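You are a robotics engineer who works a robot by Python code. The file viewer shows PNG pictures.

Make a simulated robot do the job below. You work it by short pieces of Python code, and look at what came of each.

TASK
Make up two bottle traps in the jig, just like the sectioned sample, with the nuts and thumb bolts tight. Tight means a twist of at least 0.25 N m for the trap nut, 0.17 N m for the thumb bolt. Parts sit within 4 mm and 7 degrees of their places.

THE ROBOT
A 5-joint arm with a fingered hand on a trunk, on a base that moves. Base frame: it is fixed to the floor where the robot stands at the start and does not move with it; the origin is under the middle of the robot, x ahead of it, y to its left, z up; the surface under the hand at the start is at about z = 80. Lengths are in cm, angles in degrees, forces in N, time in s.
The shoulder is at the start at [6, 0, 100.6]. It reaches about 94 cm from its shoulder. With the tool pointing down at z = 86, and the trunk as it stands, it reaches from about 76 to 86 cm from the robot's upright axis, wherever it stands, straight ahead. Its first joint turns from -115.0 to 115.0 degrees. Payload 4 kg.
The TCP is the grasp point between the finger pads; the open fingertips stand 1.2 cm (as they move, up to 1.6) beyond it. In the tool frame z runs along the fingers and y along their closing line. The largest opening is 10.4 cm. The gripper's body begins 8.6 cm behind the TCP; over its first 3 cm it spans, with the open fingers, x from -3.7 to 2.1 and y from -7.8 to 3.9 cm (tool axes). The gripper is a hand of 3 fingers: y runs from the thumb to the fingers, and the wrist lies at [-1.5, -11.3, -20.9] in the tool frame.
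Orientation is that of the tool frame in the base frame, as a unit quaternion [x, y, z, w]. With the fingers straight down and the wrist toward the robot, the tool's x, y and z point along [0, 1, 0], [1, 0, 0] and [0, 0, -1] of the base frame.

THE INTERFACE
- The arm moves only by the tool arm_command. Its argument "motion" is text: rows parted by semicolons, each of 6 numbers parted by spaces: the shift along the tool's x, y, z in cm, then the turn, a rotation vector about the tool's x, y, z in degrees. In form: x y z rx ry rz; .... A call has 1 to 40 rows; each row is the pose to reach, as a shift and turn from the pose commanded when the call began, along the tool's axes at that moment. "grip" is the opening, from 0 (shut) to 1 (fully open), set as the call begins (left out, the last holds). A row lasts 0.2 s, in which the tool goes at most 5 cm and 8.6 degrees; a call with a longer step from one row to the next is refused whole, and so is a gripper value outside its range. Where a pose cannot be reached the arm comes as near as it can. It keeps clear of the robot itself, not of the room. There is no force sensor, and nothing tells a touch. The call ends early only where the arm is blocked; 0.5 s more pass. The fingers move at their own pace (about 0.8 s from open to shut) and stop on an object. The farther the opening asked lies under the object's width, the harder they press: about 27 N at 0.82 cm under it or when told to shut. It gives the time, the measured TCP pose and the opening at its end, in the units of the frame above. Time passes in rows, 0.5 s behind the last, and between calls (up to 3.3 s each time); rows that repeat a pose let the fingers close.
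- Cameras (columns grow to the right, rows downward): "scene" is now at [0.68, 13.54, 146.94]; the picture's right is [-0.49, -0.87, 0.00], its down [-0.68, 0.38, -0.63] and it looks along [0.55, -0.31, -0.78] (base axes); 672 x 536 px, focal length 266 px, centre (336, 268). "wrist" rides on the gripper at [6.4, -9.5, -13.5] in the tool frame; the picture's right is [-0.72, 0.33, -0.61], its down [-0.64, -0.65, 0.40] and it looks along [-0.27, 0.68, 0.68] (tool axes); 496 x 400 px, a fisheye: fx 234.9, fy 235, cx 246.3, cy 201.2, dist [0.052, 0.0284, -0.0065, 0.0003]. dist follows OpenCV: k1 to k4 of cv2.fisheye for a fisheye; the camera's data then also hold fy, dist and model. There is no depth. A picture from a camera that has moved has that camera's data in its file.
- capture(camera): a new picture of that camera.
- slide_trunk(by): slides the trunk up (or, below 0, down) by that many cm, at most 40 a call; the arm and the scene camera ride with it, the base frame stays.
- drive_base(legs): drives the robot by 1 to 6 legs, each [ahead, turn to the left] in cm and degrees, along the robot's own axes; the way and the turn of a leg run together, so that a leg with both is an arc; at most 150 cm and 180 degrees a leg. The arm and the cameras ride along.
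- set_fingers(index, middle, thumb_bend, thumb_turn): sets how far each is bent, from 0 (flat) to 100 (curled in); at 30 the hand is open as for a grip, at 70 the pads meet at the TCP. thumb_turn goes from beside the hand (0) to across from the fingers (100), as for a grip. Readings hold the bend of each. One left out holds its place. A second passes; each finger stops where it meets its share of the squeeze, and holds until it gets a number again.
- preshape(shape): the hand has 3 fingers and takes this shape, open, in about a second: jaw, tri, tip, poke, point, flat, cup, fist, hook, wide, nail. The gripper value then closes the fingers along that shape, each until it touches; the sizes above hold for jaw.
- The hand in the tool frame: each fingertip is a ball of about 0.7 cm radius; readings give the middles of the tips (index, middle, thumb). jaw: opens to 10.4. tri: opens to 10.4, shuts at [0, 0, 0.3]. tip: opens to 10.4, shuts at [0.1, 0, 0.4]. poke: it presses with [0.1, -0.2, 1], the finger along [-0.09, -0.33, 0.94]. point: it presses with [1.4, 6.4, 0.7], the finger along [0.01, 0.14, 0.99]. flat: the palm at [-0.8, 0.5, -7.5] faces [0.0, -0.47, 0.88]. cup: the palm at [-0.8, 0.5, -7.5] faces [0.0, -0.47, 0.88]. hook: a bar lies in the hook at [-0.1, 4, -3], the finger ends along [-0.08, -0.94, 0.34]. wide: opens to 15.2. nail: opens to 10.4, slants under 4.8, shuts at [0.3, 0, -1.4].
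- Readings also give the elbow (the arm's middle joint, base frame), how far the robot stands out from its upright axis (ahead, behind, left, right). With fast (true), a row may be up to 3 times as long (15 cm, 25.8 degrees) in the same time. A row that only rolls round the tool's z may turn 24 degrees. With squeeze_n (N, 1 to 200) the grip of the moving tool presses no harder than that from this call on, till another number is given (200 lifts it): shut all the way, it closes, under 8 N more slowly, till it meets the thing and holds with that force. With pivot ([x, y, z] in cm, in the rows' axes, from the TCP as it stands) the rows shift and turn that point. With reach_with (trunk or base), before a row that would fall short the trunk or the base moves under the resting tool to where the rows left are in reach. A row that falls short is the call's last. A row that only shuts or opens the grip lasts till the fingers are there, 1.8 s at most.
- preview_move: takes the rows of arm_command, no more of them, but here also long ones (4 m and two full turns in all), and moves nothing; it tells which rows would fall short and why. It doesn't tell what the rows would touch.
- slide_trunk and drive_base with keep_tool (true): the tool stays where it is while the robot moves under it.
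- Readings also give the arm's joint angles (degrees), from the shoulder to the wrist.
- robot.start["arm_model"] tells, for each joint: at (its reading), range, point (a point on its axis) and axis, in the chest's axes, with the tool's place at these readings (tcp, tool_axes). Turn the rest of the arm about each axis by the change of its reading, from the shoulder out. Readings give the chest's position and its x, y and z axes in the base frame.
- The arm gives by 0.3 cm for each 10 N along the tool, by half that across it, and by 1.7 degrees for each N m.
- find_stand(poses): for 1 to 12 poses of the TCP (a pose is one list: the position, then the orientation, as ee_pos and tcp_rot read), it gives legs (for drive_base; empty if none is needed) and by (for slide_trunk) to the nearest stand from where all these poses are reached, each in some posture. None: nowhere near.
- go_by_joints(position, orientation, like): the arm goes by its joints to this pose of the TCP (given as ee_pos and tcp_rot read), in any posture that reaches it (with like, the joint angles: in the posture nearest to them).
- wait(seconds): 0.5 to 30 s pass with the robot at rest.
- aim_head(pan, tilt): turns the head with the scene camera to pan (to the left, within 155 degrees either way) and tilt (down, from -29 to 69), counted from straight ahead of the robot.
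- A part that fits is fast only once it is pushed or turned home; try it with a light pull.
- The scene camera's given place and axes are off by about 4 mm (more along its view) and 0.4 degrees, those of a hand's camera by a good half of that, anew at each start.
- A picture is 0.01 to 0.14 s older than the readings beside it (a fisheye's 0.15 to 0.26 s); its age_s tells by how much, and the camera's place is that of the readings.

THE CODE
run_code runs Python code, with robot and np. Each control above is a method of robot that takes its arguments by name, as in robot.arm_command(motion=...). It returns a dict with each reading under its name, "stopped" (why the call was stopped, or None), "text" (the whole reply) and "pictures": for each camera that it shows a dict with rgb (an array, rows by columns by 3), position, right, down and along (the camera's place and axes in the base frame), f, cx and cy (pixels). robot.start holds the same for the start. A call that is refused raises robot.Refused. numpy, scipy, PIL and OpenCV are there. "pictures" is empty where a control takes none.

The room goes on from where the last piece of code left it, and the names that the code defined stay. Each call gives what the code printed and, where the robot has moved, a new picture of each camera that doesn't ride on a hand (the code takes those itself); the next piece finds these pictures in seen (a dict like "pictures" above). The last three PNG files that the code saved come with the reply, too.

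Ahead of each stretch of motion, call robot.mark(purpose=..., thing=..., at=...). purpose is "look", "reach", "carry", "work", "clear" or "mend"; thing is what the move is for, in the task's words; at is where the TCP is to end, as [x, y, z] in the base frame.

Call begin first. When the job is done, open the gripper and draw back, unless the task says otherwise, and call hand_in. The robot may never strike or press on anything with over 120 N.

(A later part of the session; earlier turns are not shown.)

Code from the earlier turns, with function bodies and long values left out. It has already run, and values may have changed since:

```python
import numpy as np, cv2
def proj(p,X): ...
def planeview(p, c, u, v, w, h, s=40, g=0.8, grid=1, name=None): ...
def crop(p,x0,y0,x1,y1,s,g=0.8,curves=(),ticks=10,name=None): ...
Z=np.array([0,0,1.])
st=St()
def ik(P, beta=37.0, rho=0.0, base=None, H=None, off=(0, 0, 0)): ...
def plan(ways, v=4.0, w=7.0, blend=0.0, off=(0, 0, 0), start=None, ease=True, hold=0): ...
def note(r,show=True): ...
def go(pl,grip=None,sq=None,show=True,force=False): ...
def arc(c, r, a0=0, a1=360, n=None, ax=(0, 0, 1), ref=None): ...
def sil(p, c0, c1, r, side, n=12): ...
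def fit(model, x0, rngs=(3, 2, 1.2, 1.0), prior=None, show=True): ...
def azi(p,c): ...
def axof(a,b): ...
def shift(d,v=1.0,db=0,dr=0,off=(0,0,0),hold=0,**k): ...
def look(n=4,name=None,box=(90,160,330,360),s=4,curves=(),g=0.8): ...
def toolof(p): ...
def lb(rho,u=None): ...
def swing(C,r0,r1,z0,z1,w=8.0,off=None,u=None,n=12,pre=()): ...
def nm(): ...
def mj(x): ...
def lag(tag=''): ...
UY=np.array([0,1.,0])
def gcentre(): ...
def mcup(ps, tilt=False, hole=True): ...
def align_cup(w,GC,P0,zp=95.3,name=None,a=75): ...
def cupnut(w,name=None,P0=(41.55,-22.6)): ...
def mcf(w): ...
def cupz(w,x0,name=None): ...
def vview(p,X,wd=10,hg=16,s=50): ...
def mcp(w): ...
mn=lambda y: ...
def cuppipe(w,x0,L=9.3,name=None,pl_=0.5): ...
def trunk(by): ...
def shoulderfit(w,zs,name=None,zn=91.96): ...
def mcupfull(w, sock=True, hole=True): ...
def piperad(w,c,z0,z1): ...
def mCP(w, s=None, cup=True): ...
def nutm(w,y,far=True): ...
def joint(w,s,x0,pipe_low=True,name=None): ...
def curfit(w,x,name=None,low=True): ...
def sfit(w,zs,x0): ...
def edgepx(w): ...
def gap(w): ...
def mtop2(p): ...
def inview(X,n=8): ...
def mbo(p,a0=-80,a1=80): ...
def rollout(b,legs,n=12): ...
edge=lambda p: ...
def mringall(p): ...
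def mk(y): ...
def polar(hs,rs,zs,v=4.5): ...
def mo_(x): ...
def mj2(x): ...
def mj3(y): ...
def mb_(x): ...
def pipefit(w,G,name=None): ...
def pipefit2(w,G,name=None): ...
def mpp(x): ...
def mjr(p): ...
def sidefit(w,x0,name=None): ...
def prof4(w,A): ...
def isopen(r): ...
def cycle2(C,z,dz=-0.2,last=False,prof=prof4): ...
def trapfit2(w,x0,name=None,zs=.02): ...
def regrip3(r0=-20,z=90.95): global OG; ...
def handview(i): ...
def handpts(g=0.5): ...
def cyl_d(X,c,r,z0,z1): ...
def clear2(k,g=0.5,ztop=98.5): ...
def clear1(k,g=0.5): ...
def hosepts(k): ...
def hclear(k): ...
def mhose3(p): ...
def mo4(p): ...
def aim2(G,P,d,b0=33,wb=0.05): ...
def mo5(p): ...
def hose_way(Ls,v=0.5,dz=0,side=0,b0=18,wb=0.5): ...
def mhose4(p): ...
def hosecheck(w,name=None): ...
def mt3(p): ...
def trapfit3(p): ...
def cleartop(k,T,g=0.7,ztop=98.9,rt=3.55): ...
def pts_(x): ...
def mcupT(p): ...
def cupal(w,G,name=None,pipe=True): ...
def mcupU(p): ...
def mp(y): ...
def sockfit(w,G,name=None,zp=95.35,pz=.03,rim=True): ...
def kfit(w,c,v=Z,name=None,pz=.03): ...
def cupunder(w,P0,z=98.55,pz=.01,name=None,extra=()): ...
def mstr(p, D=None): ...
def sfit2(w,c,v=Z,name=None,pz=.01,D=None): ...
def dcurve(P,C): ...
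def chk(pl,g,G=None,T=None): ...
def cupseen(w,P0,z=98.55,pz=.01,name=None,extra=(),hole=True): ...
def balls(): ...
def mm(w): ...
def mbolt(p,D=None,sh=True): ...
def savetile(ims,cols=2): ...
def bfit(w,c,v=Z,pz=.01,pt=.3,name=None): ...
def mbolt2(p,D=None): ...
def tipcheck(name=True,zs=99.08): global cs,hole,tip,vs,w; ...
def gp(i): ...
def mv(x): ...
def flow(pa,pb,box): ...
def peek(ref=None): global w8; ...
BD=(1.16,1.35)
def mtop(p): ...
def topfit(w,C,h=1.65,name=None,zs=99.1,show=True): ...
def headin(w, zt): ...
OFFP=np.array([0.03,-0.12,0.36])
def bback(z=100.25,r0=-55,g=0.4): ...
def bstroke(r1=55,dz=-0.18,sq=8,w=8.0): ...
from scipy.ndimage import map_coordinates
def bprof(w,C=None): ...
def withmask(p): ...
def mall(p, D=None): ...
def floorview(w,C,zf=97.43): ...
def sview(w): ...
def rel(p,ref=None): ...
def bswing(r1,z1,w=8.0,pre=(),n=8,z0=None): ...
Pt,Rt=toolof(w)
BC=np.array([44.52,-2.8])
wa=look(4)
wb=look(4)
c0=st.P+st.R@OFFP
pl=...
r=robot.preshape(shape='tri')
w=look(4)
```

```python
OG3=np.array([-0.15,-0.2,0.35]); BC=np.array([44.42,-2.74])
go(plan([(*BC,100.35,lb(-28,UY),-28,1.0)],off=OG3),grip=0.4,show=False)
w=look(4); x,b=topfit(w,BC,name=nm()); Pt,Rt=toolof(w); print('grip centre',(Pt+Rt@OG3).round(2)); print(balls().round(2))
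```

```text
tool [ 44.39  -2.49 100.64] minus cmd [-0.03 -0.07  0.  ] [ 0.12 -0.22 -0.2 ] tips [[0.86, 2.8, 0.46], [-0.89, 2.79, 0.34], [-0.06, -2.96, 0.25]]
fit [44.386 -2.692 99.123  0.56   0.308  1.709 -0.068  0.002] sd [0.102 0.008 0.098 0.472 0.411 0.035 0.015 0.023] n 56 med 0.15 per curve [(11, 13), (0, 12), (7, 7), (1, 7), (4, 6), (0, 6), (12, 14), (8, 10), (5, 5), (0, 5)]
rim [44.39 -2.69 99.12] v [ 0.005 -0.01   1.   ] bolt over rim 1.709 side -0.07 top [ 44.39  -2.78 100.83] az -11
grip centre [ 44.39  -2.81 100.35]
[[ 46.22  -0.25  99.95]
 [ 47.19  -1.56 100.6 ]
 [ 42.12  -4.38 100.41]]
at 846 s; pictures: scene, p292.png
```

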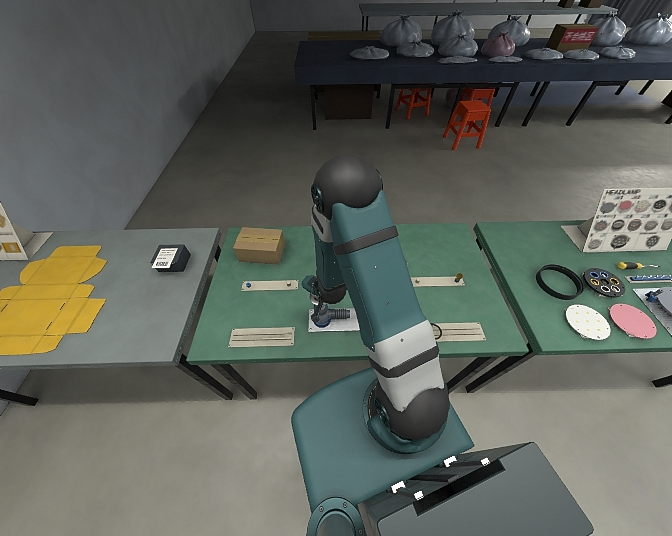

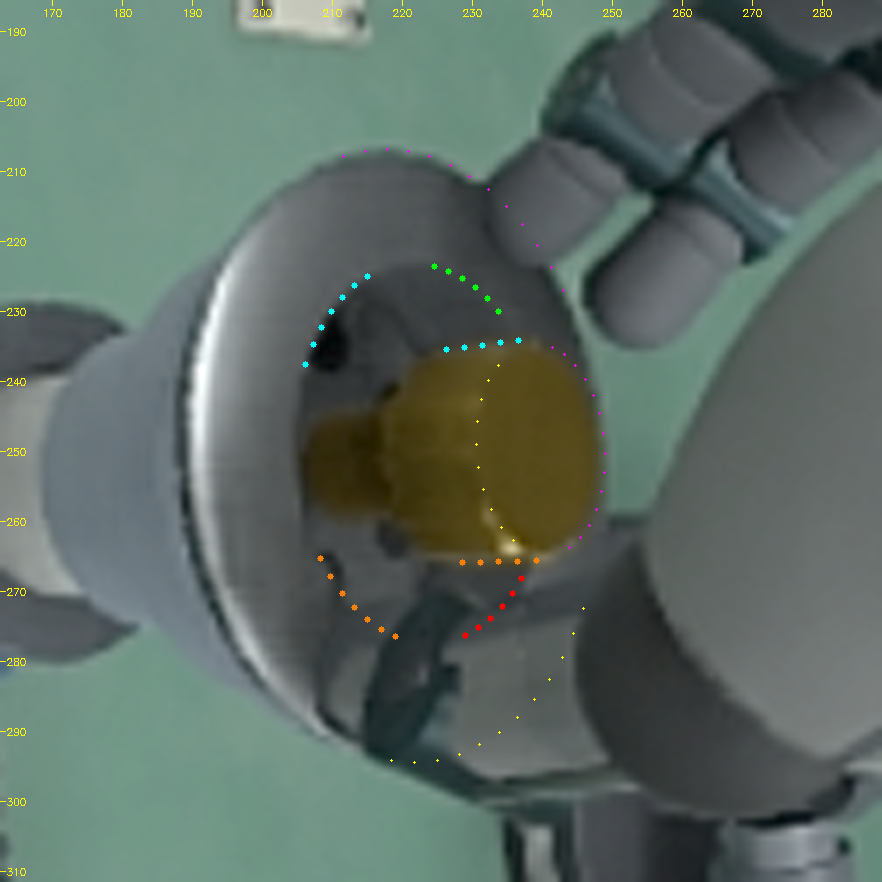

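```python
OG3=np.array([-0.02,-0.2,0.35])
def tswing(r1,z1,w=6.0,n=4,z0=None,grip=None,sq=None,pre=(),C=None):
    c=st.P+st.R@OG3
    go(swing(BC if C is None else C,st.rho,r1,c[2] if z0 is None else z0,z1,off=OG3,u=UY,w=w,n=n,pre=pre),grip=grip,sq=sq,show=False)
go(plan([(*BC,100.38,st.beta,st.rho,0.3)],off=OG3),show=False)
go(shift((0,0,0)),grip=0,sq=30,show=False); print(st.r['fingertips'],gcentre()); lag('shut'); wa=look(4)
tswing(0,99.98,z0=100.1,pre=[(*BC,100.1,st.beta,st.rho,0.3)]); lag('rho 0'); wb=look(4)
def sview(w):
    c,v,_=sfit2(w,np.array([*BC,99.2]),Z,pz=.01); return planeview(w,c-v*1.668,np.array([0,-1.,0]),np.array([1.,0,0]),7,7,s=80,g=0.6)
savetile([sview(wa),sview(wb)])
```

```text
[[0.91, 1.26, 0.42], [-0.89, 1.62, 0.39], [-0.08, -2.16, 0.3]] (array([-0.325, -0.236,  0.37 ]), np.float64(1.9398068376464022))
shut dq [-0.03  0.23  0.1  -0.45  0.1 ] dP [-0.06  0.1   0.05] tips [0.91, 1.26, 0.42] [-0.08, -2.16, 0.3] w 1.86
tool [ 44.4   -2.47 100.67] minus cmd [-0.1   0.05 -0.03] [ 0.06 -0.1  -0.08] tips [[0.91, 1.26, 0.42], [-0.89, 1.62, 0.39], [-0.08, -2.16, 0.3]]
rho 0 dq [ 0.14 -0.3  -0.01  0.11 -0.6 ] dP [ 0.05 -0.1   0.28] tips [0.9, 1.12, 0.35] [0.07, -1.74, 0.28] w 1.36
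tool [ 44.71  -2.83 100.61] minus cmd [ 0.1  -0.16  0.28] [-0.3  -0.28  0.32] tips [[0.9, 1.12, 0.35], [-0.81, 1.36, 0.25], [0.07, -1.74, 0.28]]
fit [44.223 -2.816 99.196  0.917  0.359] sd [0.016 0.009 0.013 0.355 0.226] n 79 med 0.22 per curve [(16, 33), (25, 25), (6, 30), (18, 23), (0, 6), (6, 8), (3, 21)]
strainer [44.22 -2.82 99.2 ] v [ 0.006 -0.016  1.   ] {'c': array([ 0.293, -0.357,  1.457]), 'v': array([-0.321, -0.003, -0.947])} tips r,z [(1.75, 0.85), (1.84, 1.49), (1.39, 1.19)]
fit [44.552 -3.046 99.204  1.991  0.112] sd [0.01  0.007 0.01  0.454 0.237] n 66 med 0.16 per curve [(13, 33), (25, 25), (6, 30), (14, 23), (0, 6), (0, 8), (3, 21)]
strainer [44.55 -3.05 99.2 ] v [ 0.002 -0.035  0.999] {'c': array([-0.165, -0.208,  1.402]), 'v': array([-0.04 , -0.002, -0.999])} tips r,z [(1.73, 1.0), (1.68, 1.17), (1.56, 1.11)]
at 850 s; pictures: scene, p293.png
```

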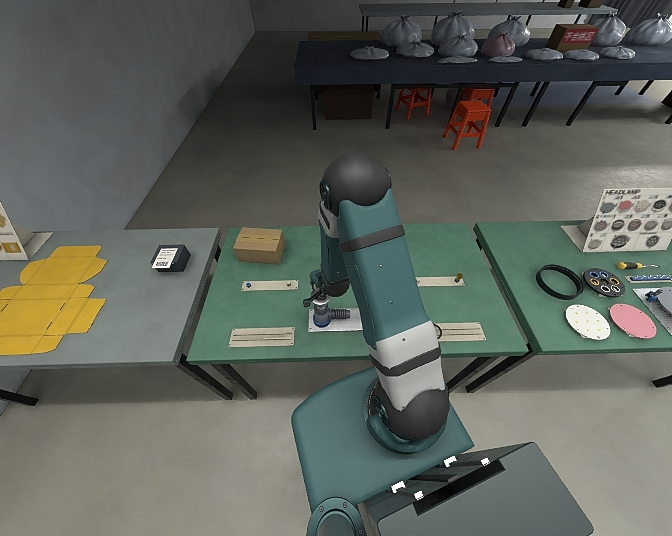

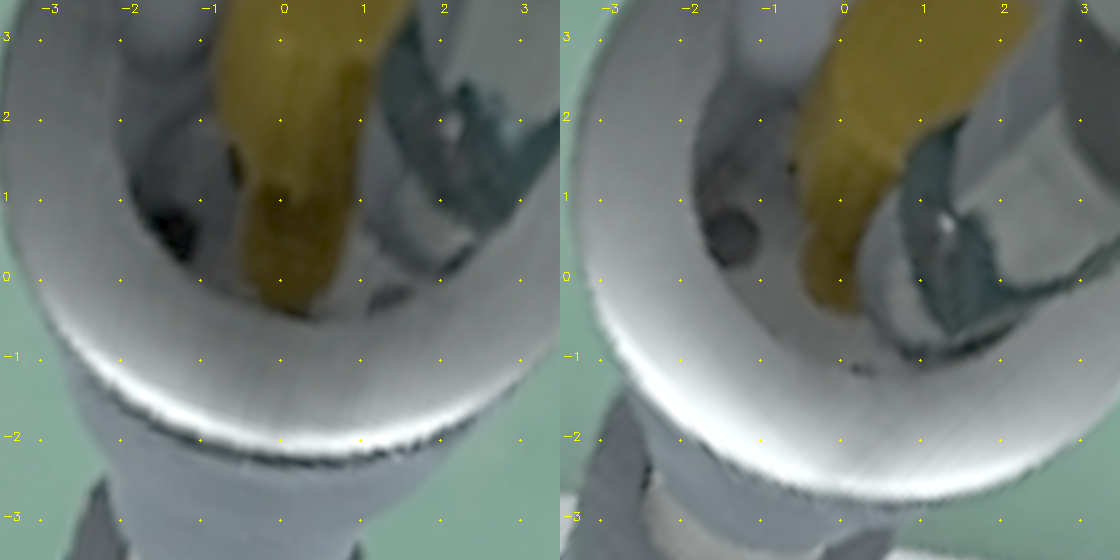

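```python
tswing(26,99.98); lag('rho 26'); wc=look(4); print(st.r['fingertips'])
savetile([sview(wc),crop(wc,150,190,290,330,4,g=0.7)])
```

```text
rho 26 dq [ 0.2  -0.37 -0.03  0.28 -0.6 ] dP [-0.03 -0.06  0.3 ] tips [0.9, 1.12, 0.35] [0.24, -1.75, 0.31] w 1.42
tool [ 44.68  -2.98 100.6 ] minus cmd [ 0.07 -0.13  0.28] [-0.35 -0.08  0.26] tips [[0.9, 1.12, 0.35], [-0.81, 1.36, 0.25], [0.24, -1.75, 0.31]]
[[0.9, 1.12, 0.35], [-0.81, 1.36, 0.25], [0.24, -1.75, 0.31]]
fit [44.457 -3.033 99.2    2.905 -0.962] sd [0.005 0.003 0.005 0.234 0.145] n 57 med 0.1 per curve [(16, 33), (18, 25), (8, 30), (8, 23), (0, 6), (0, 8), (2, 21)]
strainer [44.46 -3.03 99.2 ] v [-0.017 -0.051  0.999] {'c': array([-0.473, -0.209,  1.323]), 'v': array([ 0.225, -0.006, -0.974])} tips r,z [(1.74, 1.25), (1.67, 0.96), (1.6, 1.16)]
at 852 s; pictures: scene, p294.png
```

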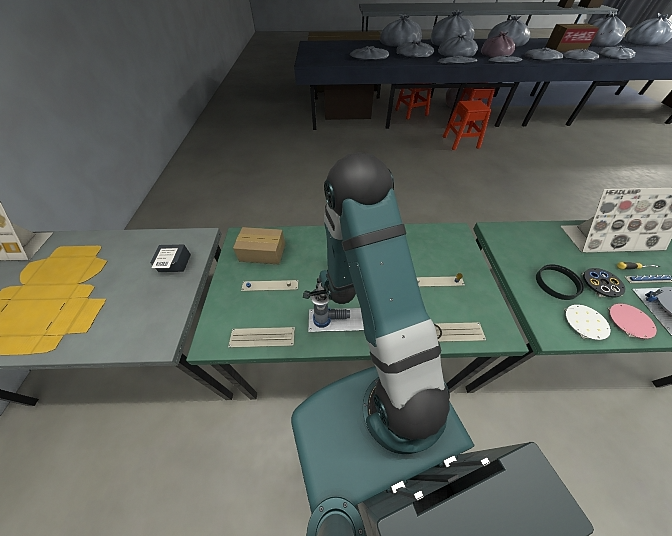

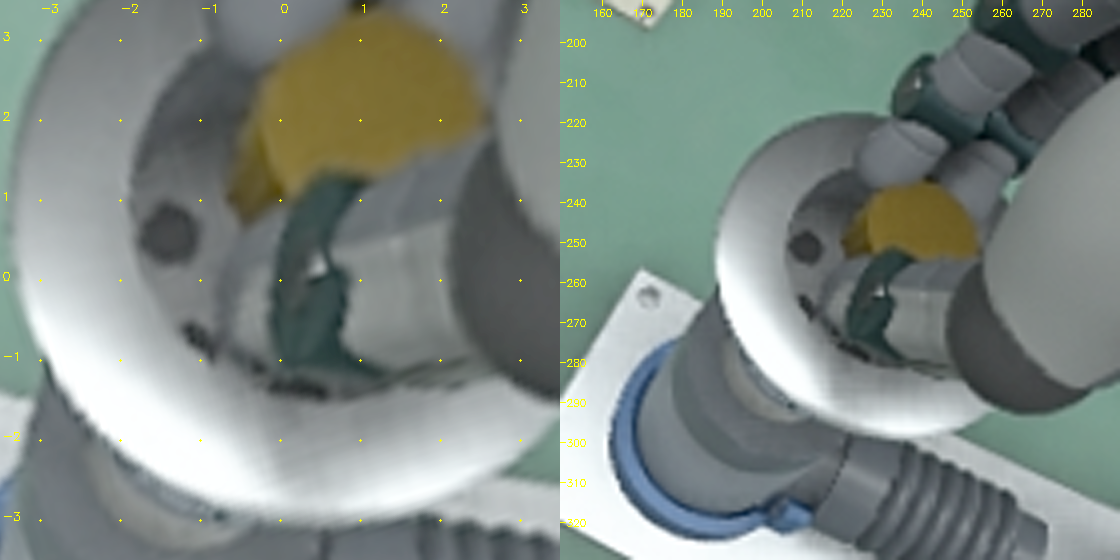

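```python
import io,contextlib
def quiet(f,*a,**k):
    with contextlib.redirect_stdout(io.StringIO()): return f(*a,**k)
def dotang(w,a0=100,a1=205):
    c,v,_=quiet(sfit2,w,np.array([*BC,ZS]),Z,pz=.01); f=c-v*1.668
    L=np.asarray(w['rgb'],float).mean(2); A=np.arange(a0,a1+1.0); pr=0
    for r in (1.35,1.5,1.65):
        X=f+np.outer(np.cos(np.radians(A)),[0,-r,0])+np.outer(np.sin(np.radians(A)),[r,0,0]); uv=proj(w,X); pr=pr+map_coordinates(L,[uv[:,1],uv[:,0]],order=1)/3
    k=np.r_[np.ones(6),np.zeros(5),-np.ones(21)*12/21,np.zeros(5),np.ones(6)]
    sc=np.convolve(pr,k,'valid')/12; i=sc.argmax()
    return float(A[i+21]),round(float(sc[i]),1),c.round(2).tolist()
ZS=99.2
print([dotang(p) for p in (wb,wc)])
def tcycle(z=100.38,press=0.4,r0=-28,r1=28,sq=22,first=False):
    # unload is the last row of the stroke; open and roll back; close; pressed stroke
    tswing(r0,z,w=8.4,grip=0.4); w=quiet(look,3); x,b=quiet(topfit,w,BC,h=1.55,show=False)
    go(shift((0,0,0)),grip=0,sq=sq,show=False); t=np.array(st.r['fingertips'])
    if min(t[0,1],t[1,1])<0.8 or t[2,1]>-1.4: print('BAD',t); return None
    ways=[(*BC,z-press*0.75,st.beta,st.rho,0.3)]+[(*BC,z-press*(0.75+0.25*min(1,2*s)),lb(r0+(r1-r0)*s,UY),r0+(r1-r0)*s) for s in (.25,.5,.75,1)]
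    go(plan(ways,off=OG3,w=7,v=3),show=False)
    q=np.array(st.r['joint angles'])[[0,1,3,5,6]]-ik(st.P,st.beta,st.rho)['q']; dP=np.array(st.r['ee_pos'])-st.P
    w2=quiet(look,3); d=dotang(w2)
    print('over rim %.2f top'%x[5],b.round(2),'| dq7 %.1f dz %.2f'%(q[4],dP[2]),'dot',d,'tips',np.array(st.r['fingertips'])[:,:2].tolist())
    go(shift((0,0,press*0.7),v=0.3),show=False)
    return w,w2,d
go(shift((0,0,0.3),v=0.3),show=False)
LOG=[]
for i in range(3):
    o=tcycle()
    if o is None: break
    LOG.append(o)
savetile([crop(o[0],180,200,270,300,4,g=0.7) for o in LOG]+[crop(o[1],180,205,270,305,4,g=0.7) for o in LOG],3)
```

```text
[(160.0, 30.0, [44.55, -3.05, 99.2]), (158.0, 41.7, [44.46, -3.03, 99.2])]
over rim 1.70 top [ 44.46  -2.65 100.7 ] | dq7 -0.4 dz 0.37 dot (157.0, 39.0, [44.62, -2.81, 99.2]) tips [[0.92, 1.48], [-0.85, 1.55], [-0.01, -1.61]]
over rim 1.67 top [ 44.46  -2.72 100.72] | dq7 -0.3 dz 0.27 dot (156.0, 43.1, [44.53, -2.76, 99.2]) tips [[0.77, 1.27], [-0.99, 1.31], [-0.02, -1.76]]
over rim 1.62 top [ 44.41  -2.75 100.79] | dq7 -0.5 dz 0.23 dot (159.0, 44.3, [44.45, -2.83, 99.2]) tips [[0.92, 1.27], [-0.89, 1.37], [-0.08, -1.77]]
Traceback (most recent call last):
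  File "code391", line 33, in <module>
    savetile([crop(o[0],180,200,270,300,4,g=0.7) for o in LOG]+[crop(o[1],180,205,270,305,4,g=0.7) for o in LOG],3)
                   ~^^^
KeyError: 0
at 877 s; pictures: scene
```

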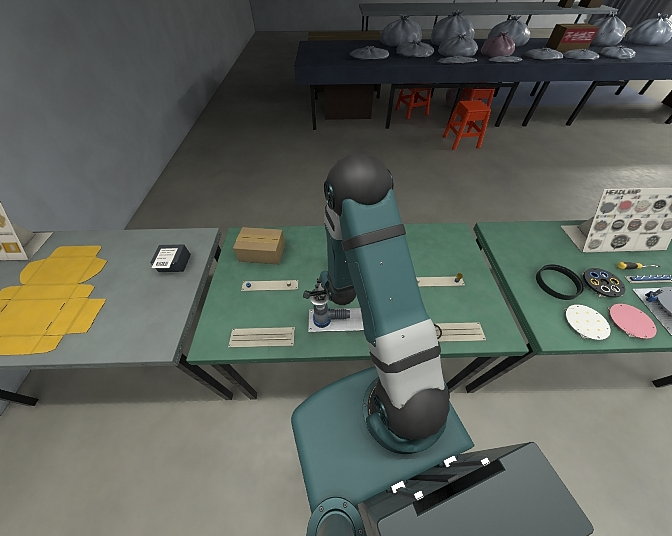

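```python
BLOG=[o for o in LOG if isinstance(o,tuple)]
for i in range(4):
    o=tcycle(z=100.33-0.02*i)
    if o is None: break
    BLOG.append(o)
    if abs(o[2][0]-157.5)>6: print('cup moved'); break
savetile([crop(o[0],180,200,270,300,4,g=0.7) for o in BLOG[-3:]]+[crop(o[1],180,205,270,305,4,g=0.7) for o in BLOG[-3:]],3)
```

```text
over rim 1.63 top [ 44.51  -2.78 100.63] | dq7 -0.5 dz 0.22 dot (157.0, 40.9, [44.61, -2.73, 99.2]) tips [[0.92, 1.47], [-0.93, 1.52], [0.04, -1.74]]
over rim 1.63 top [ 44.54  -2.77 100.69] | dq7 -0.5 dz 0.39 dot (160.0, 44.5, [44.43, -2.96, 99.2]) tips [[0.87, 1.17], [-0.92, 1.34], [-0.09, -1.85]]
over rim 1.59 top [ 44.3   -2.69 100.79] | dq7 -0.7 dz 0.36 dot (162.0, 33.0, [44.75, -3.0, 99.2]) tips [[0.94, 1.36], [-1.01, 1.59], [-0.03, -1.53]]
over rim 1.57 top [ 44.45  -2.71 100.7 ] | dq7 -0.5 dz 0.36 dot (165.0, 47.0, [44.4, -2.91, 99.2]) tips [[0.92, 1.17], [-1.01, 1.33], [0.06, -1.93]]
cup moved
at 911 s; pictures: scene, p295.png
```

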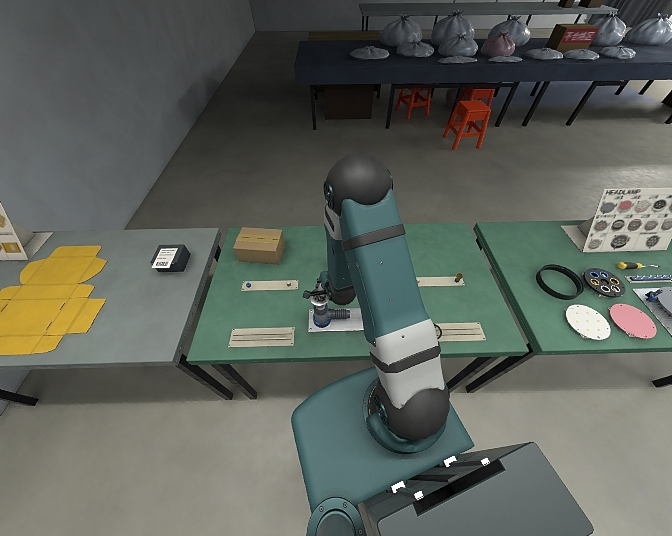

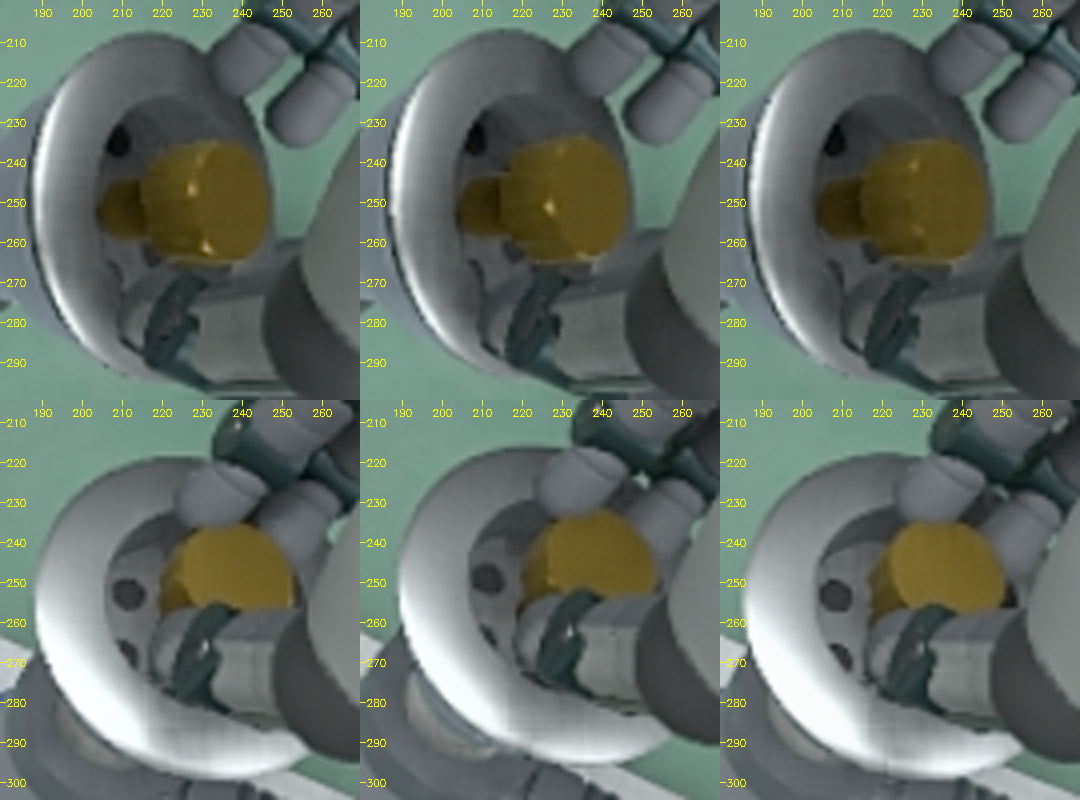

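```python
def runin(n,z,**k):
    for i in range(n):
        a0=BLOG[-1][2][0]
        o=tcycle(z=z,**k)
        if o is None: return
        BLOG.append(o); da=(o[2][0]-a0+45)%60-45
        if da<-7: print('cup moved',da); break
    savetile([crop(o[0],180,200,270,300,4,g=0.7) for o in BLOG[-3:]]+[crop(o[1],180,205,270,305,4,g=0.7) for o in BLOG[-3:]],3)
runin(5,100.32)
```

```text
over rim 1.55 top [ 44.27  -2.71 100.74] | dq7 -0.3 dz 0.39 dot (166.0, 45.6, [44.51, -2.87, 99.2]) tips [[0.89, 1.17], [-0.96, 1.42], [-0.06, -1.7]]
over rim 1.54 top [ 44.29  -2.71 100.83] | dq7 -0.4 dz 0.41 dot (165.0, 46.7, [44.33, -2.85, 99.2]) tips [[0.96, 0.97], [-0.92, 1.3], [0.12, -1.98]]
over rim 1.59 top [ 44.48  -2.83 100.65] | dq7 -0.5 dz 0.50 dot (164.0, 44.8, [44.33, -2.91, 99.2]) tips [[0.94, 1.1], [-0.97, 1.29], [0.02, -1.86]]
over rim 1.59 top [ 44.44  -2.75 100.61] | dq7 -0.4 dz 0.31 dot (167.0, 42.2, [44.51, -2.96, 99.2]) tips [[0.95, 1.36], [-0.97, 1.44], [0.0, -1.73]]
over rim 1.53 top [ 44.58  -2.71 100.53] | dq7 -0.4 dz 0.31 dot (163.0, 43.9, [44.5, -2.78, 99.2]) tips [[0.82, 1.31], [-0.79, 1.32], [-0.11, -1.9]]
at 952 s; pictures: scene, p296.png
```

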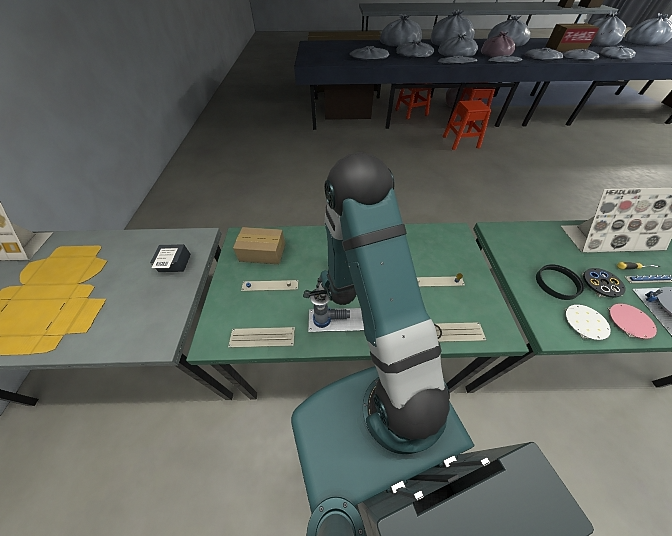

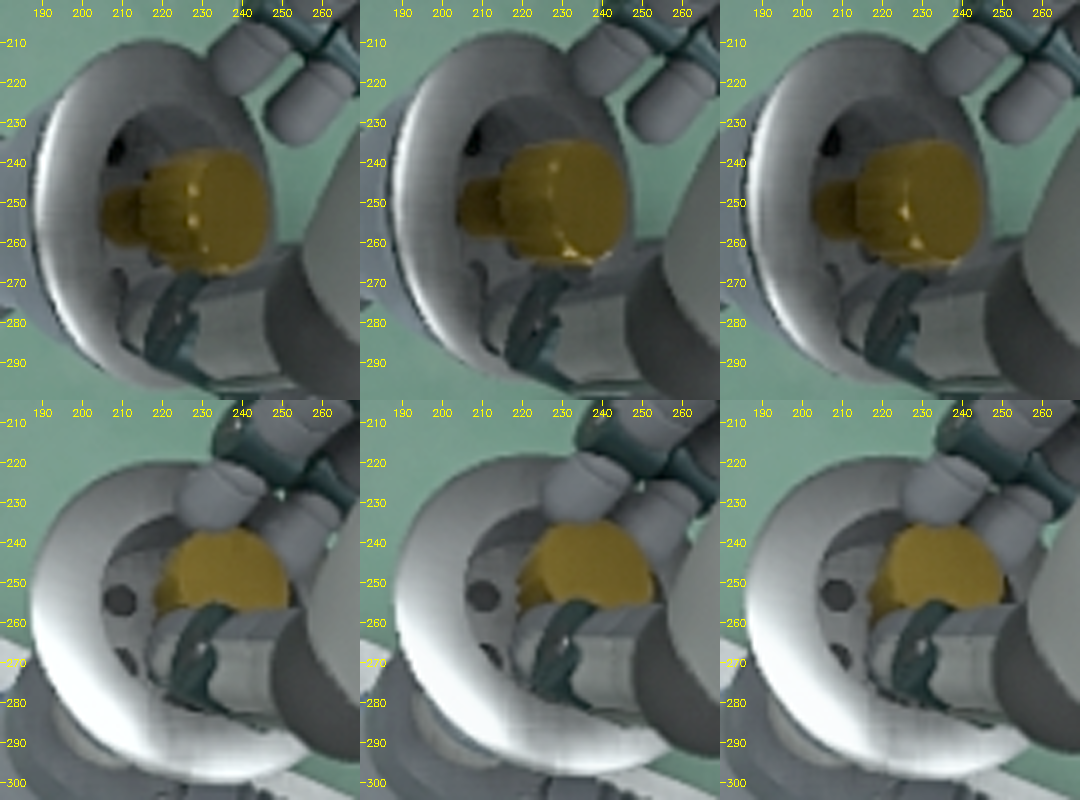

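```python
runin(7,100.28)
```

```text
over rim 1.55 top [ 44.38  -2.66 100.6 ] | dq7 -0.4 dz 0.39 dot (163.0, 45.1, [44.45, -2.86, 99.2]) tips [[0.96, 1.21], [-0.94, 1.43], [-0.09, -1.79]]
over rim 1.43 top [ 44.28  -2.69 100.74] | dq7 -0.6 dz 0.32 dot (163.0, 39.7, [44.54, -2.84, 99.2]) tips [[0.97, 1.25], [-0.92, 1.44], [0.03, -1.75]]
over rim 1.46 top [ 44.28  -2.68 100.69] | dq7 -0.6 dz 0.41 dot (162.0, 42.9, [44.49, -2.8, 99.2]) tips [[0.9, 1.26], [-0.74, 1.24], [0.02, -1.85]]
over rim 1.47 top [ 44.47  -2.82 100.58] | dq7 -0.3 dz 0.55 dot (159.0, 40.8, [44.69, -2.82, 99.2]) tips [[0.89, 1.42], [-0.87, 1.44], [-0.11, -1.65]]
over rim 1.46 top [ 44.43  -2.74 100.58] | dq7 -0.3 dz 0.30 dot (158.0, 35.5, [44.53, -3.11, 99.2]) tips [[0.94, 1.07], [-0.87, 1.63], [-0.01, -1.6]]
over rim 1.50 top [ 44.47  -2.85 100.52] | dq7 -0.5 dz 0.56 dot (158.0, 37.3, [44.71, -3.01, 99.2]) tips [[0.91, 1.33], [-1.02, 1.66], [-0.05, -1.58]]
over rim 1.51 top [ 44.44  -2.73 100.59] | dq7 -0.3 dz 0.55 dot (158.0, 41.4, [44.48, -2.98, 99.2]) tips [[0.8, 1.34], [-0.92, 1.37], [0.03, -1.85]]
at 1009 s; pictures: scene, p297.png
```

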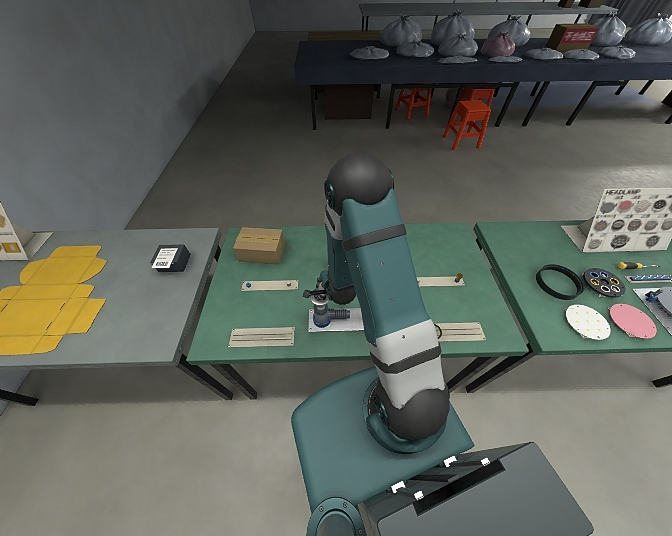

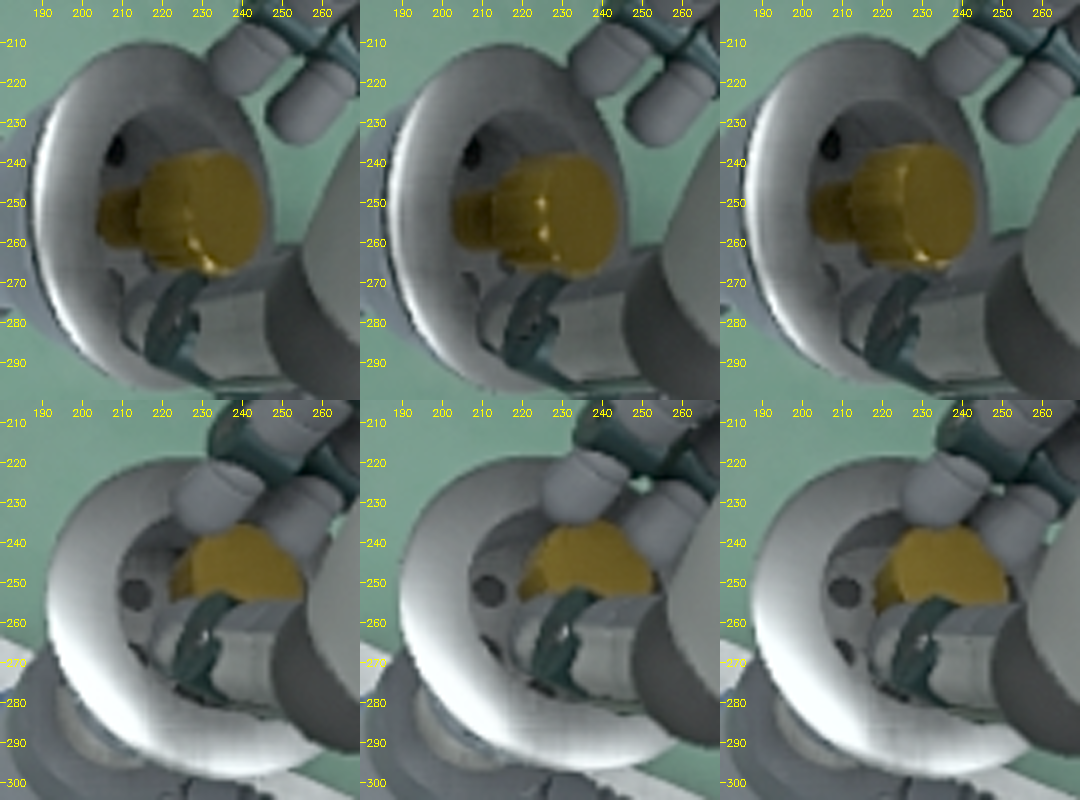

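```python
def mtop2(p):
    def m(x):
        c=np.array(x[:3]); v=axof(x[3],x[4])[:,2]; az=azi(p,c); a=np.radians(az); e=np.array([np.cos(a),np.sin(a),0]); s=np.cross(Z,e)
        b=c+v*x[5]+s*x[6]+e*x[7]; r,h=BD
        return [(p,arc(c,3.555,az-15,az+12,ax=v,n=6),'rgb',0),(p,arc(c,3.555,az+55,az+140,ax=v),'rgb',0),(p,arc(c+v*.085,2.198,az+165,az+195,ax=v,n=8),'rgb',0),(p,arc(c+v*.085,2.198,az+110,az+150,ax=v,n=6),'L',1),(p,arc(c+v*.085,2.198,az+50,az+90,ax=v,n=6),'L',1),
                (p,arc(b,r,az-70,az+70,ax=v,n=14),'rgb',0)]+[(p,sil(p,b-v*.15,b-v*(h-.15),1.22,k,5),'rgb',0) for k in (1,-1)]
    return m
def hfit(p):
    p={k:v for k,v in p.items() if k!='mask'}
    x=fit(mtop2(p),[*BC,ZS,0,0,1.5,0,0],prior=[.3,.3,.005,.5,.5,.5,.3,.002],rngs=(3,2,1.2,1),show=False); return x,p
hs=[]
for o in BLOG:
    x,p=hfit(o[0]); hs.append(x[5]); 
print(np.round(hs,2))
crop(p,180,200,270,300,9,g=0.7,curves=[k[1][0] for k in mtop2(p)(x)],name=nm())
```

```text
[1.62 1.61 1.59 1.77 1.76 1.56 1.54 1.73 1.58 1.52 1.5  1.51 1.51 1.46 1.49 1.48 1.43 1.44 1.47]
at 1009 s; pictures: p298.png
```

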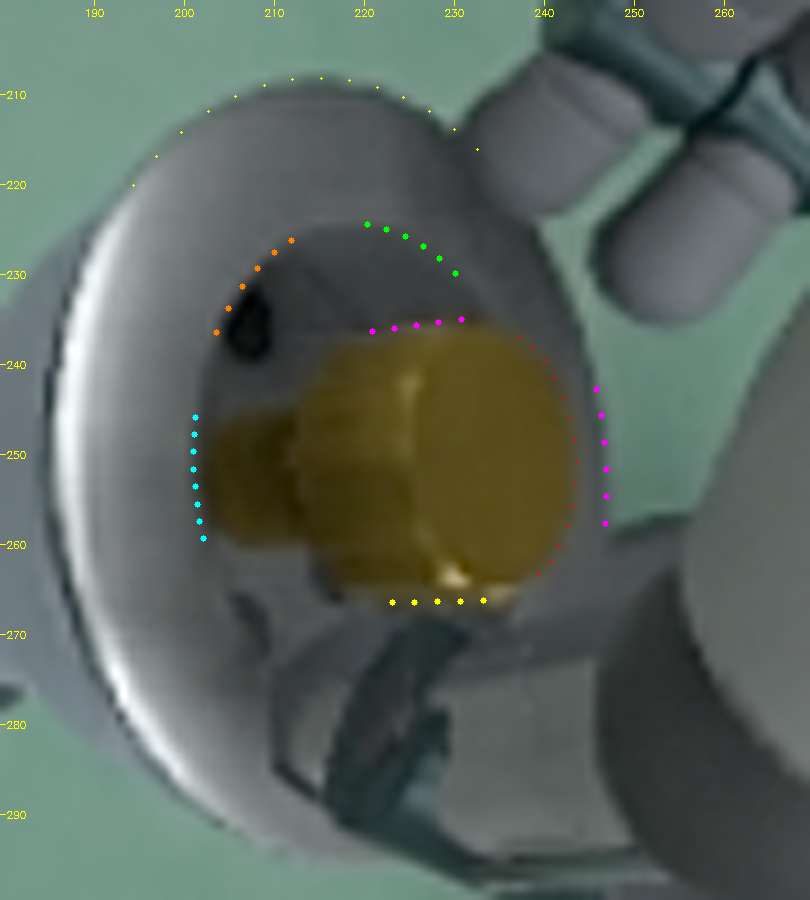

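```python
n0=len(BLOG); runin(8,100.22,r0=-25,r1=26)
print(np.round([hfit(o[0])[0][5] for o in BLOG[n0:]],2))
```

```text
over rim 1.47 top [ 44.48  -2.75 100.47] | dq7 -0.5 dz 0.55 dot (157.0, 39.7, [44.63, -2.63, 99.2]) tips [[0.91, 1.35], [-0.86, 1.39], [-0.11, -1.79]]
over rim 1.47 top [ 44.63  -2.73 100.44] | dq7 -0.2 dz 0.55 dot (161.0, 40.1, [44.61, -3.08, 99.2]) tips [[0.93, 1.02], [-1.01, 1.39], [0.06, -1.84]]
over rim 1.46 top [ 44.52  -2.68 100.43] | dq7 -0.2 dz 0.57 dot (162.0, 37.6, [44.62, -2.96, 99.2]) tips [[0.96, 1.23], [-1.01, 1.52], [0.09, -1.59]]
over rim 1.42 top [ 44.57  -2.73 100.54] | dq7 -0.4 dz 0.53 dot (157.0, 40.8, [44.58, -2.79, 99.2]) tips [[0.97, 1.12], [-0.92, 1.52], [-0.1, -1.79]]
over rim 1.38 top [ 44.63  -2.81 100.47] | dq7 -0.4 dz 0.66 dot (154.0, 37.0, [44.59, -2.82, 99.2]) tips [[0.87, 1.21], [-0.92, 1.44], [-0.05, -1.82]]
over rim 1.41 top [ 44.46  -2.81 100.46] | dq7 -0.4 dz 0.58 dot (154.0, 35.2, [44.7, -2.86, 99.2]) tips [[0.81, 1.02], [-1.04, 1.44], [0.0, -1.72]]
over rim 1.38 top [ 44.42  -2.86 100.49] | dq7 -0.3 dz 0.50 dot (151.0, 33.4, [44.7, -2.88, 99.2]) tips [[0.93, 1.29], [-1.0, 1.64], [-0.06, -1.61]]
over rim 1.43 top [ 44.51  -2.83 100.33] | dq7 -0.2 dz 0.65 dot (149.0, 36.2, [44.38, -2.6, 99.2]) tips [[0.92, 1.08], [-0.88, 1.25], [-0.01, -1.85]]
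[1.44 1.37 1.92 1.39 1.35 1.34 1.35 1.34]
at 1070 s; pictures: scene, p299.png
```

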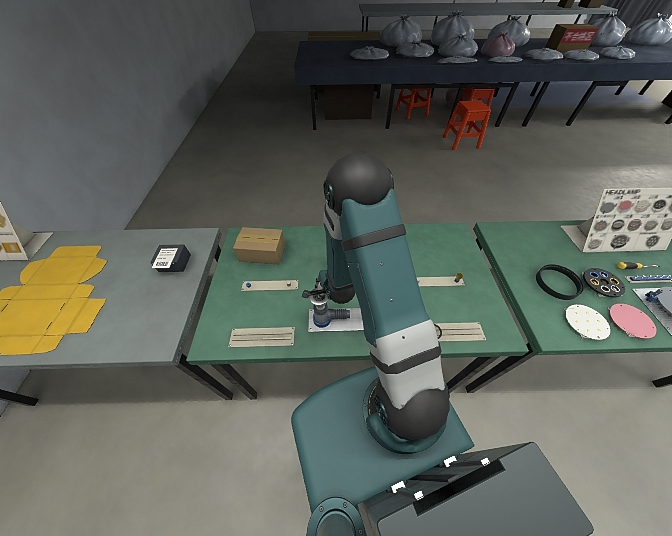

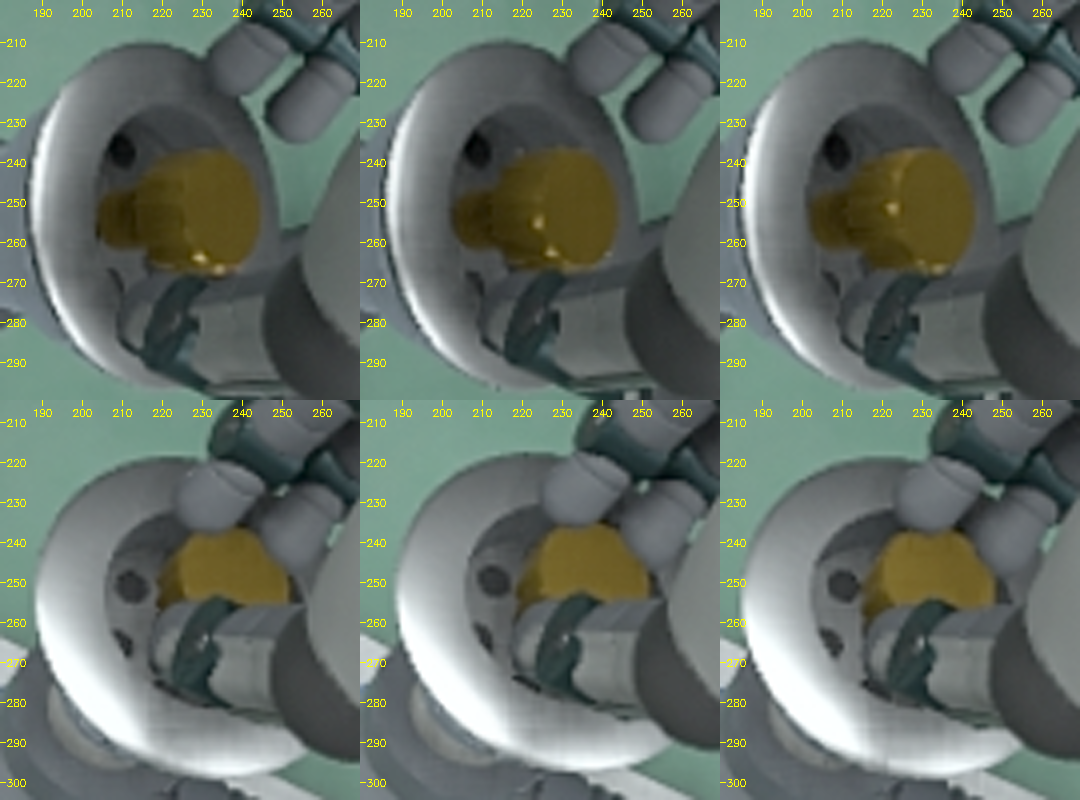

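```python
BC=np.array([44.46,-2.76])
n0=len(BLOG); runin(4,100.08,r0=-15,r1=22,sq=27)
print(np.round([hfit(o[0])[0][5] for o in BLOG[n0:]],2))
```

```text
over rim 1.30 top [ 44.4   -2.66 100.6 ] | dq7 -0.3 dz 0.50 dot (151.0, 35.4, [44.39, -2.78, 99.2]) tips [[0.98, 0.99], [-0.65, 1.27], [0.09, -2.01]]
over rim 1.25 top [ 44.25  -2.81 100.6 ] | dq7 -0.5 dz 0.57 dot (151.0, 29.4, [44.6, -2.88, 99.2]) tips [[0.92, 1.1], [-0.77, 1.43], [0.03, -1.83]]
over rim 1.40 top [ 44.5   -2.69 100.42] | dq7 -0.2 dz 0.48 dot (145.0, 29.5, [44.53, -2.75, 99.2]) tips [[1.01, 1.07], [-0.89, 1.36], [0.05, -1.79]]
over rim 1.34 top [ 44.36  -2.73 100.44] | dq7 -0.4 dz 0.44 dot (148.0, 33.3, [44.48, -2.81, 99.2]) tips [[0.84, 1.05], [-0.77, 1.31], [0.02, -1.86]]
[1.33 1.31 1.28 1.17]
at 1099 s; pictures: scene, p300.png
```

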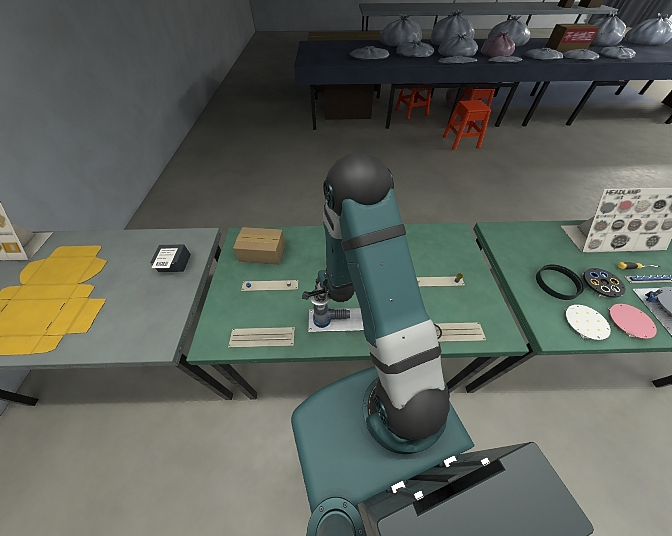

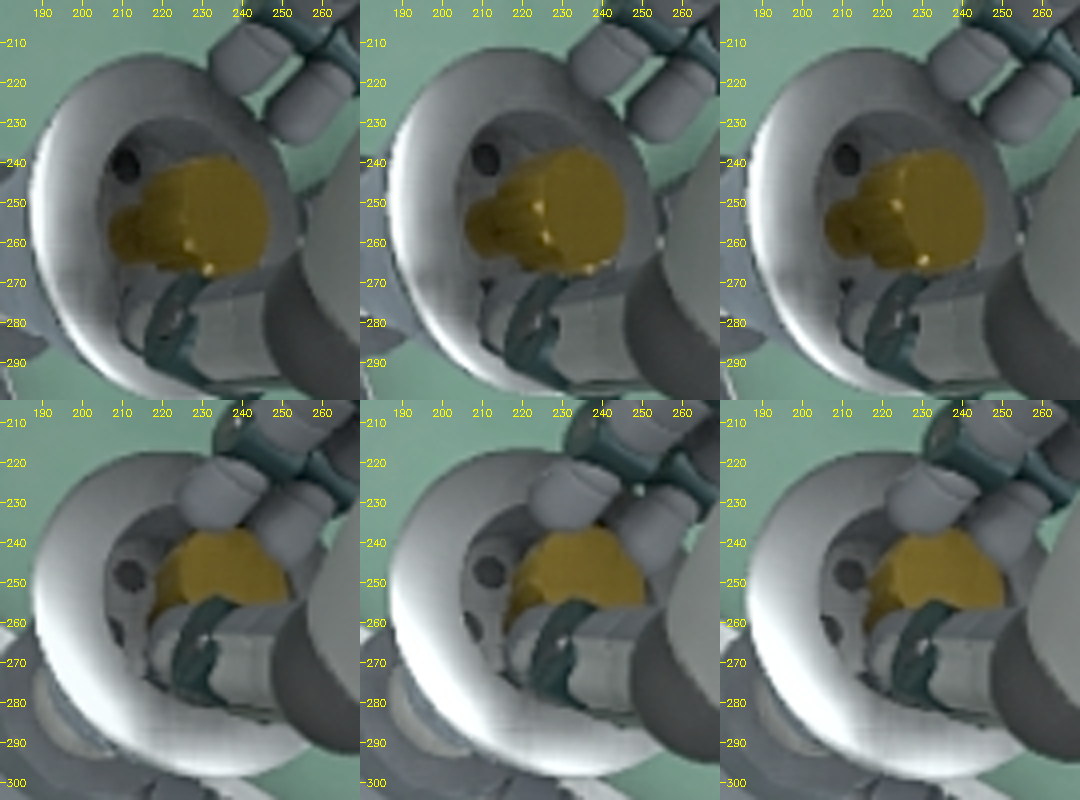

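```python
n0=len(BLOG); runin(4,100.05,r0=-15,r1=22,sq=27)
print(np.round([hfit(o[0])[0][5] for o in BLOG[n0:]],2))
```

```text
over rim 1.39 top [ 44.4   -2.65 100.44] | dq7 -0.1 dz 0.64 dot (139.0, 30.2, [44.5, -2.87, 99.2]) tips [[0.83, 0.93], [-0.95, 1.21], [0.03, -1.96]]
cup moved -9.0
[1.15]
at 1105 s; pictures: scene, p301.png
```

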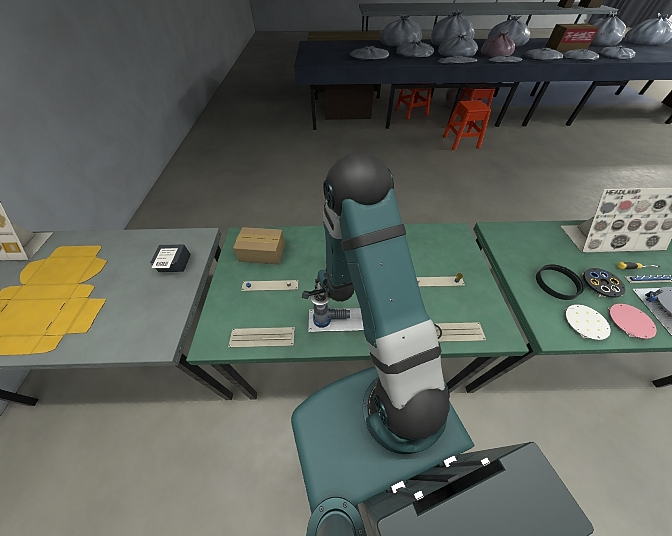

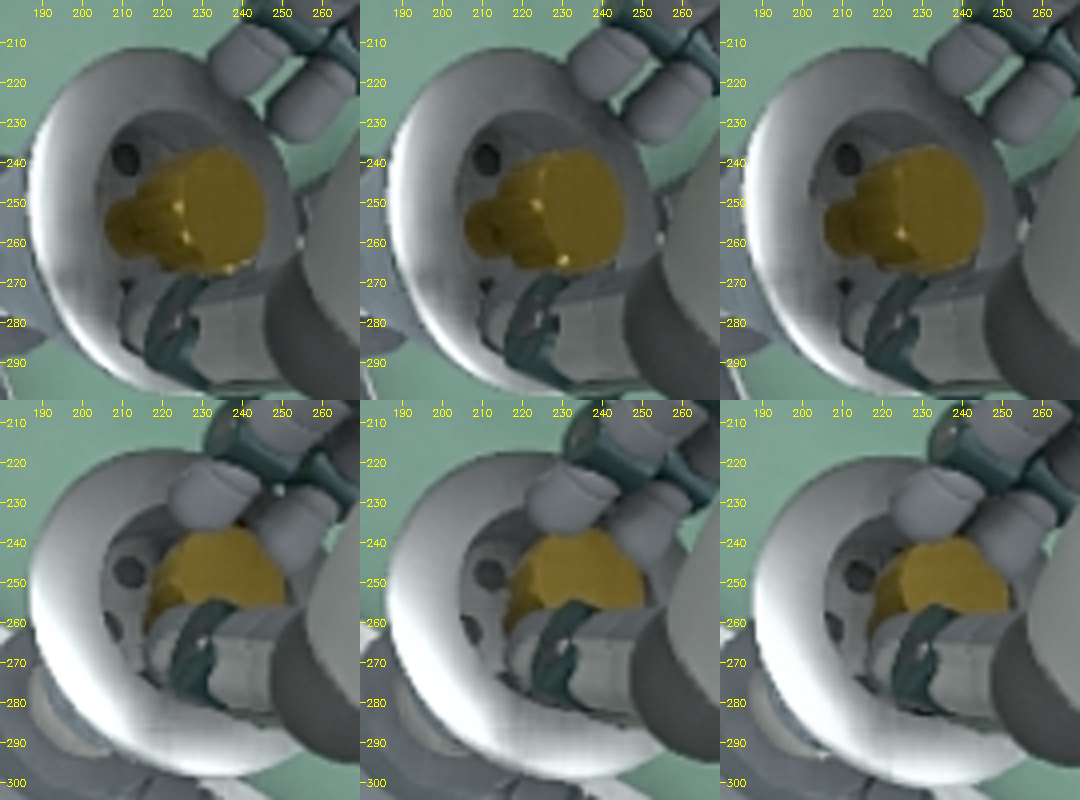

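```python
def tcycle(z=100.38,press=0.4,r0=-28,r1=28,sq=22,unload=True,w=7):
    tswing(r0,z,w=8.4,grip=0.4); w1=quiet(look,3); x,b=quiet(topfit,w1,BC,h=1.4,show=False); d0=dotang(w1,100,185)
    go(shift((0,0,0)),grip=0,sq=sq,show=False); t=np.array(st.r['fingertips'])
    if min(t[0,1],t[1,1])<0.7 or t[2,1]>-1.4: print('BAD',t); return None
    ways=[(*BC,z-press*0.75,st.beta,st.rho,0.3)]+[(*BC,z-press*(0.75+0.25*min(1,2*s)),lb(r0+(r1-r0)*s,UY),r0+(r1-r0)*s) for s in (.25,.5,.75,1)]
    go(plan(ways,off=OG3,w=w,v=3),show=False)
    q=np.array(st.r['joint angles'])[[0,1,3,5,6]]-ik(st.P,st.beta,st.rho)['q']; dP=np.array(st.r['ee_pos'])-st.P
    w2=quiet(look,3); d=dotang(w2); t2=np.array(st.r['fingertips'])
    print('h %.2f'%x[5],b.round(2),'| dq7 %.1f dz %.2f'%(q[4],dP[2]),'dot',d0[0],'->',d,'tips',t.tolist(),'->',t2.tolist(),'windup %.2f'%((t2-t)[:2,0].mean()-(t2-t)[2,0]))
    if unload: go(shift((0,0,press*0.7),v=0.3),show=False)
    return w1,w2,d
runin(2,100.05,r0=-15,r1=22,sq=27)
```

```text
h 1.27 [ 44.43  -2.71 100.4 ] | dq7 -0.1 dz 0.55 dot 141.0 -> (129.0, 32.4, [44.43, -2.8, 99.2]) tips [[0.85, 1.34, 0.27], [-0.93, 1.26, 0.43], [0.03, -2.32, 0.34]] -> [[1.0, 0.9, 0.42], [-0.64, 1.38, 0.26], [-0.21, -1.83, 0.3]] windup 0.46
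cup moved -10.0
at 1113 s; pictures: scene, p302.png
```

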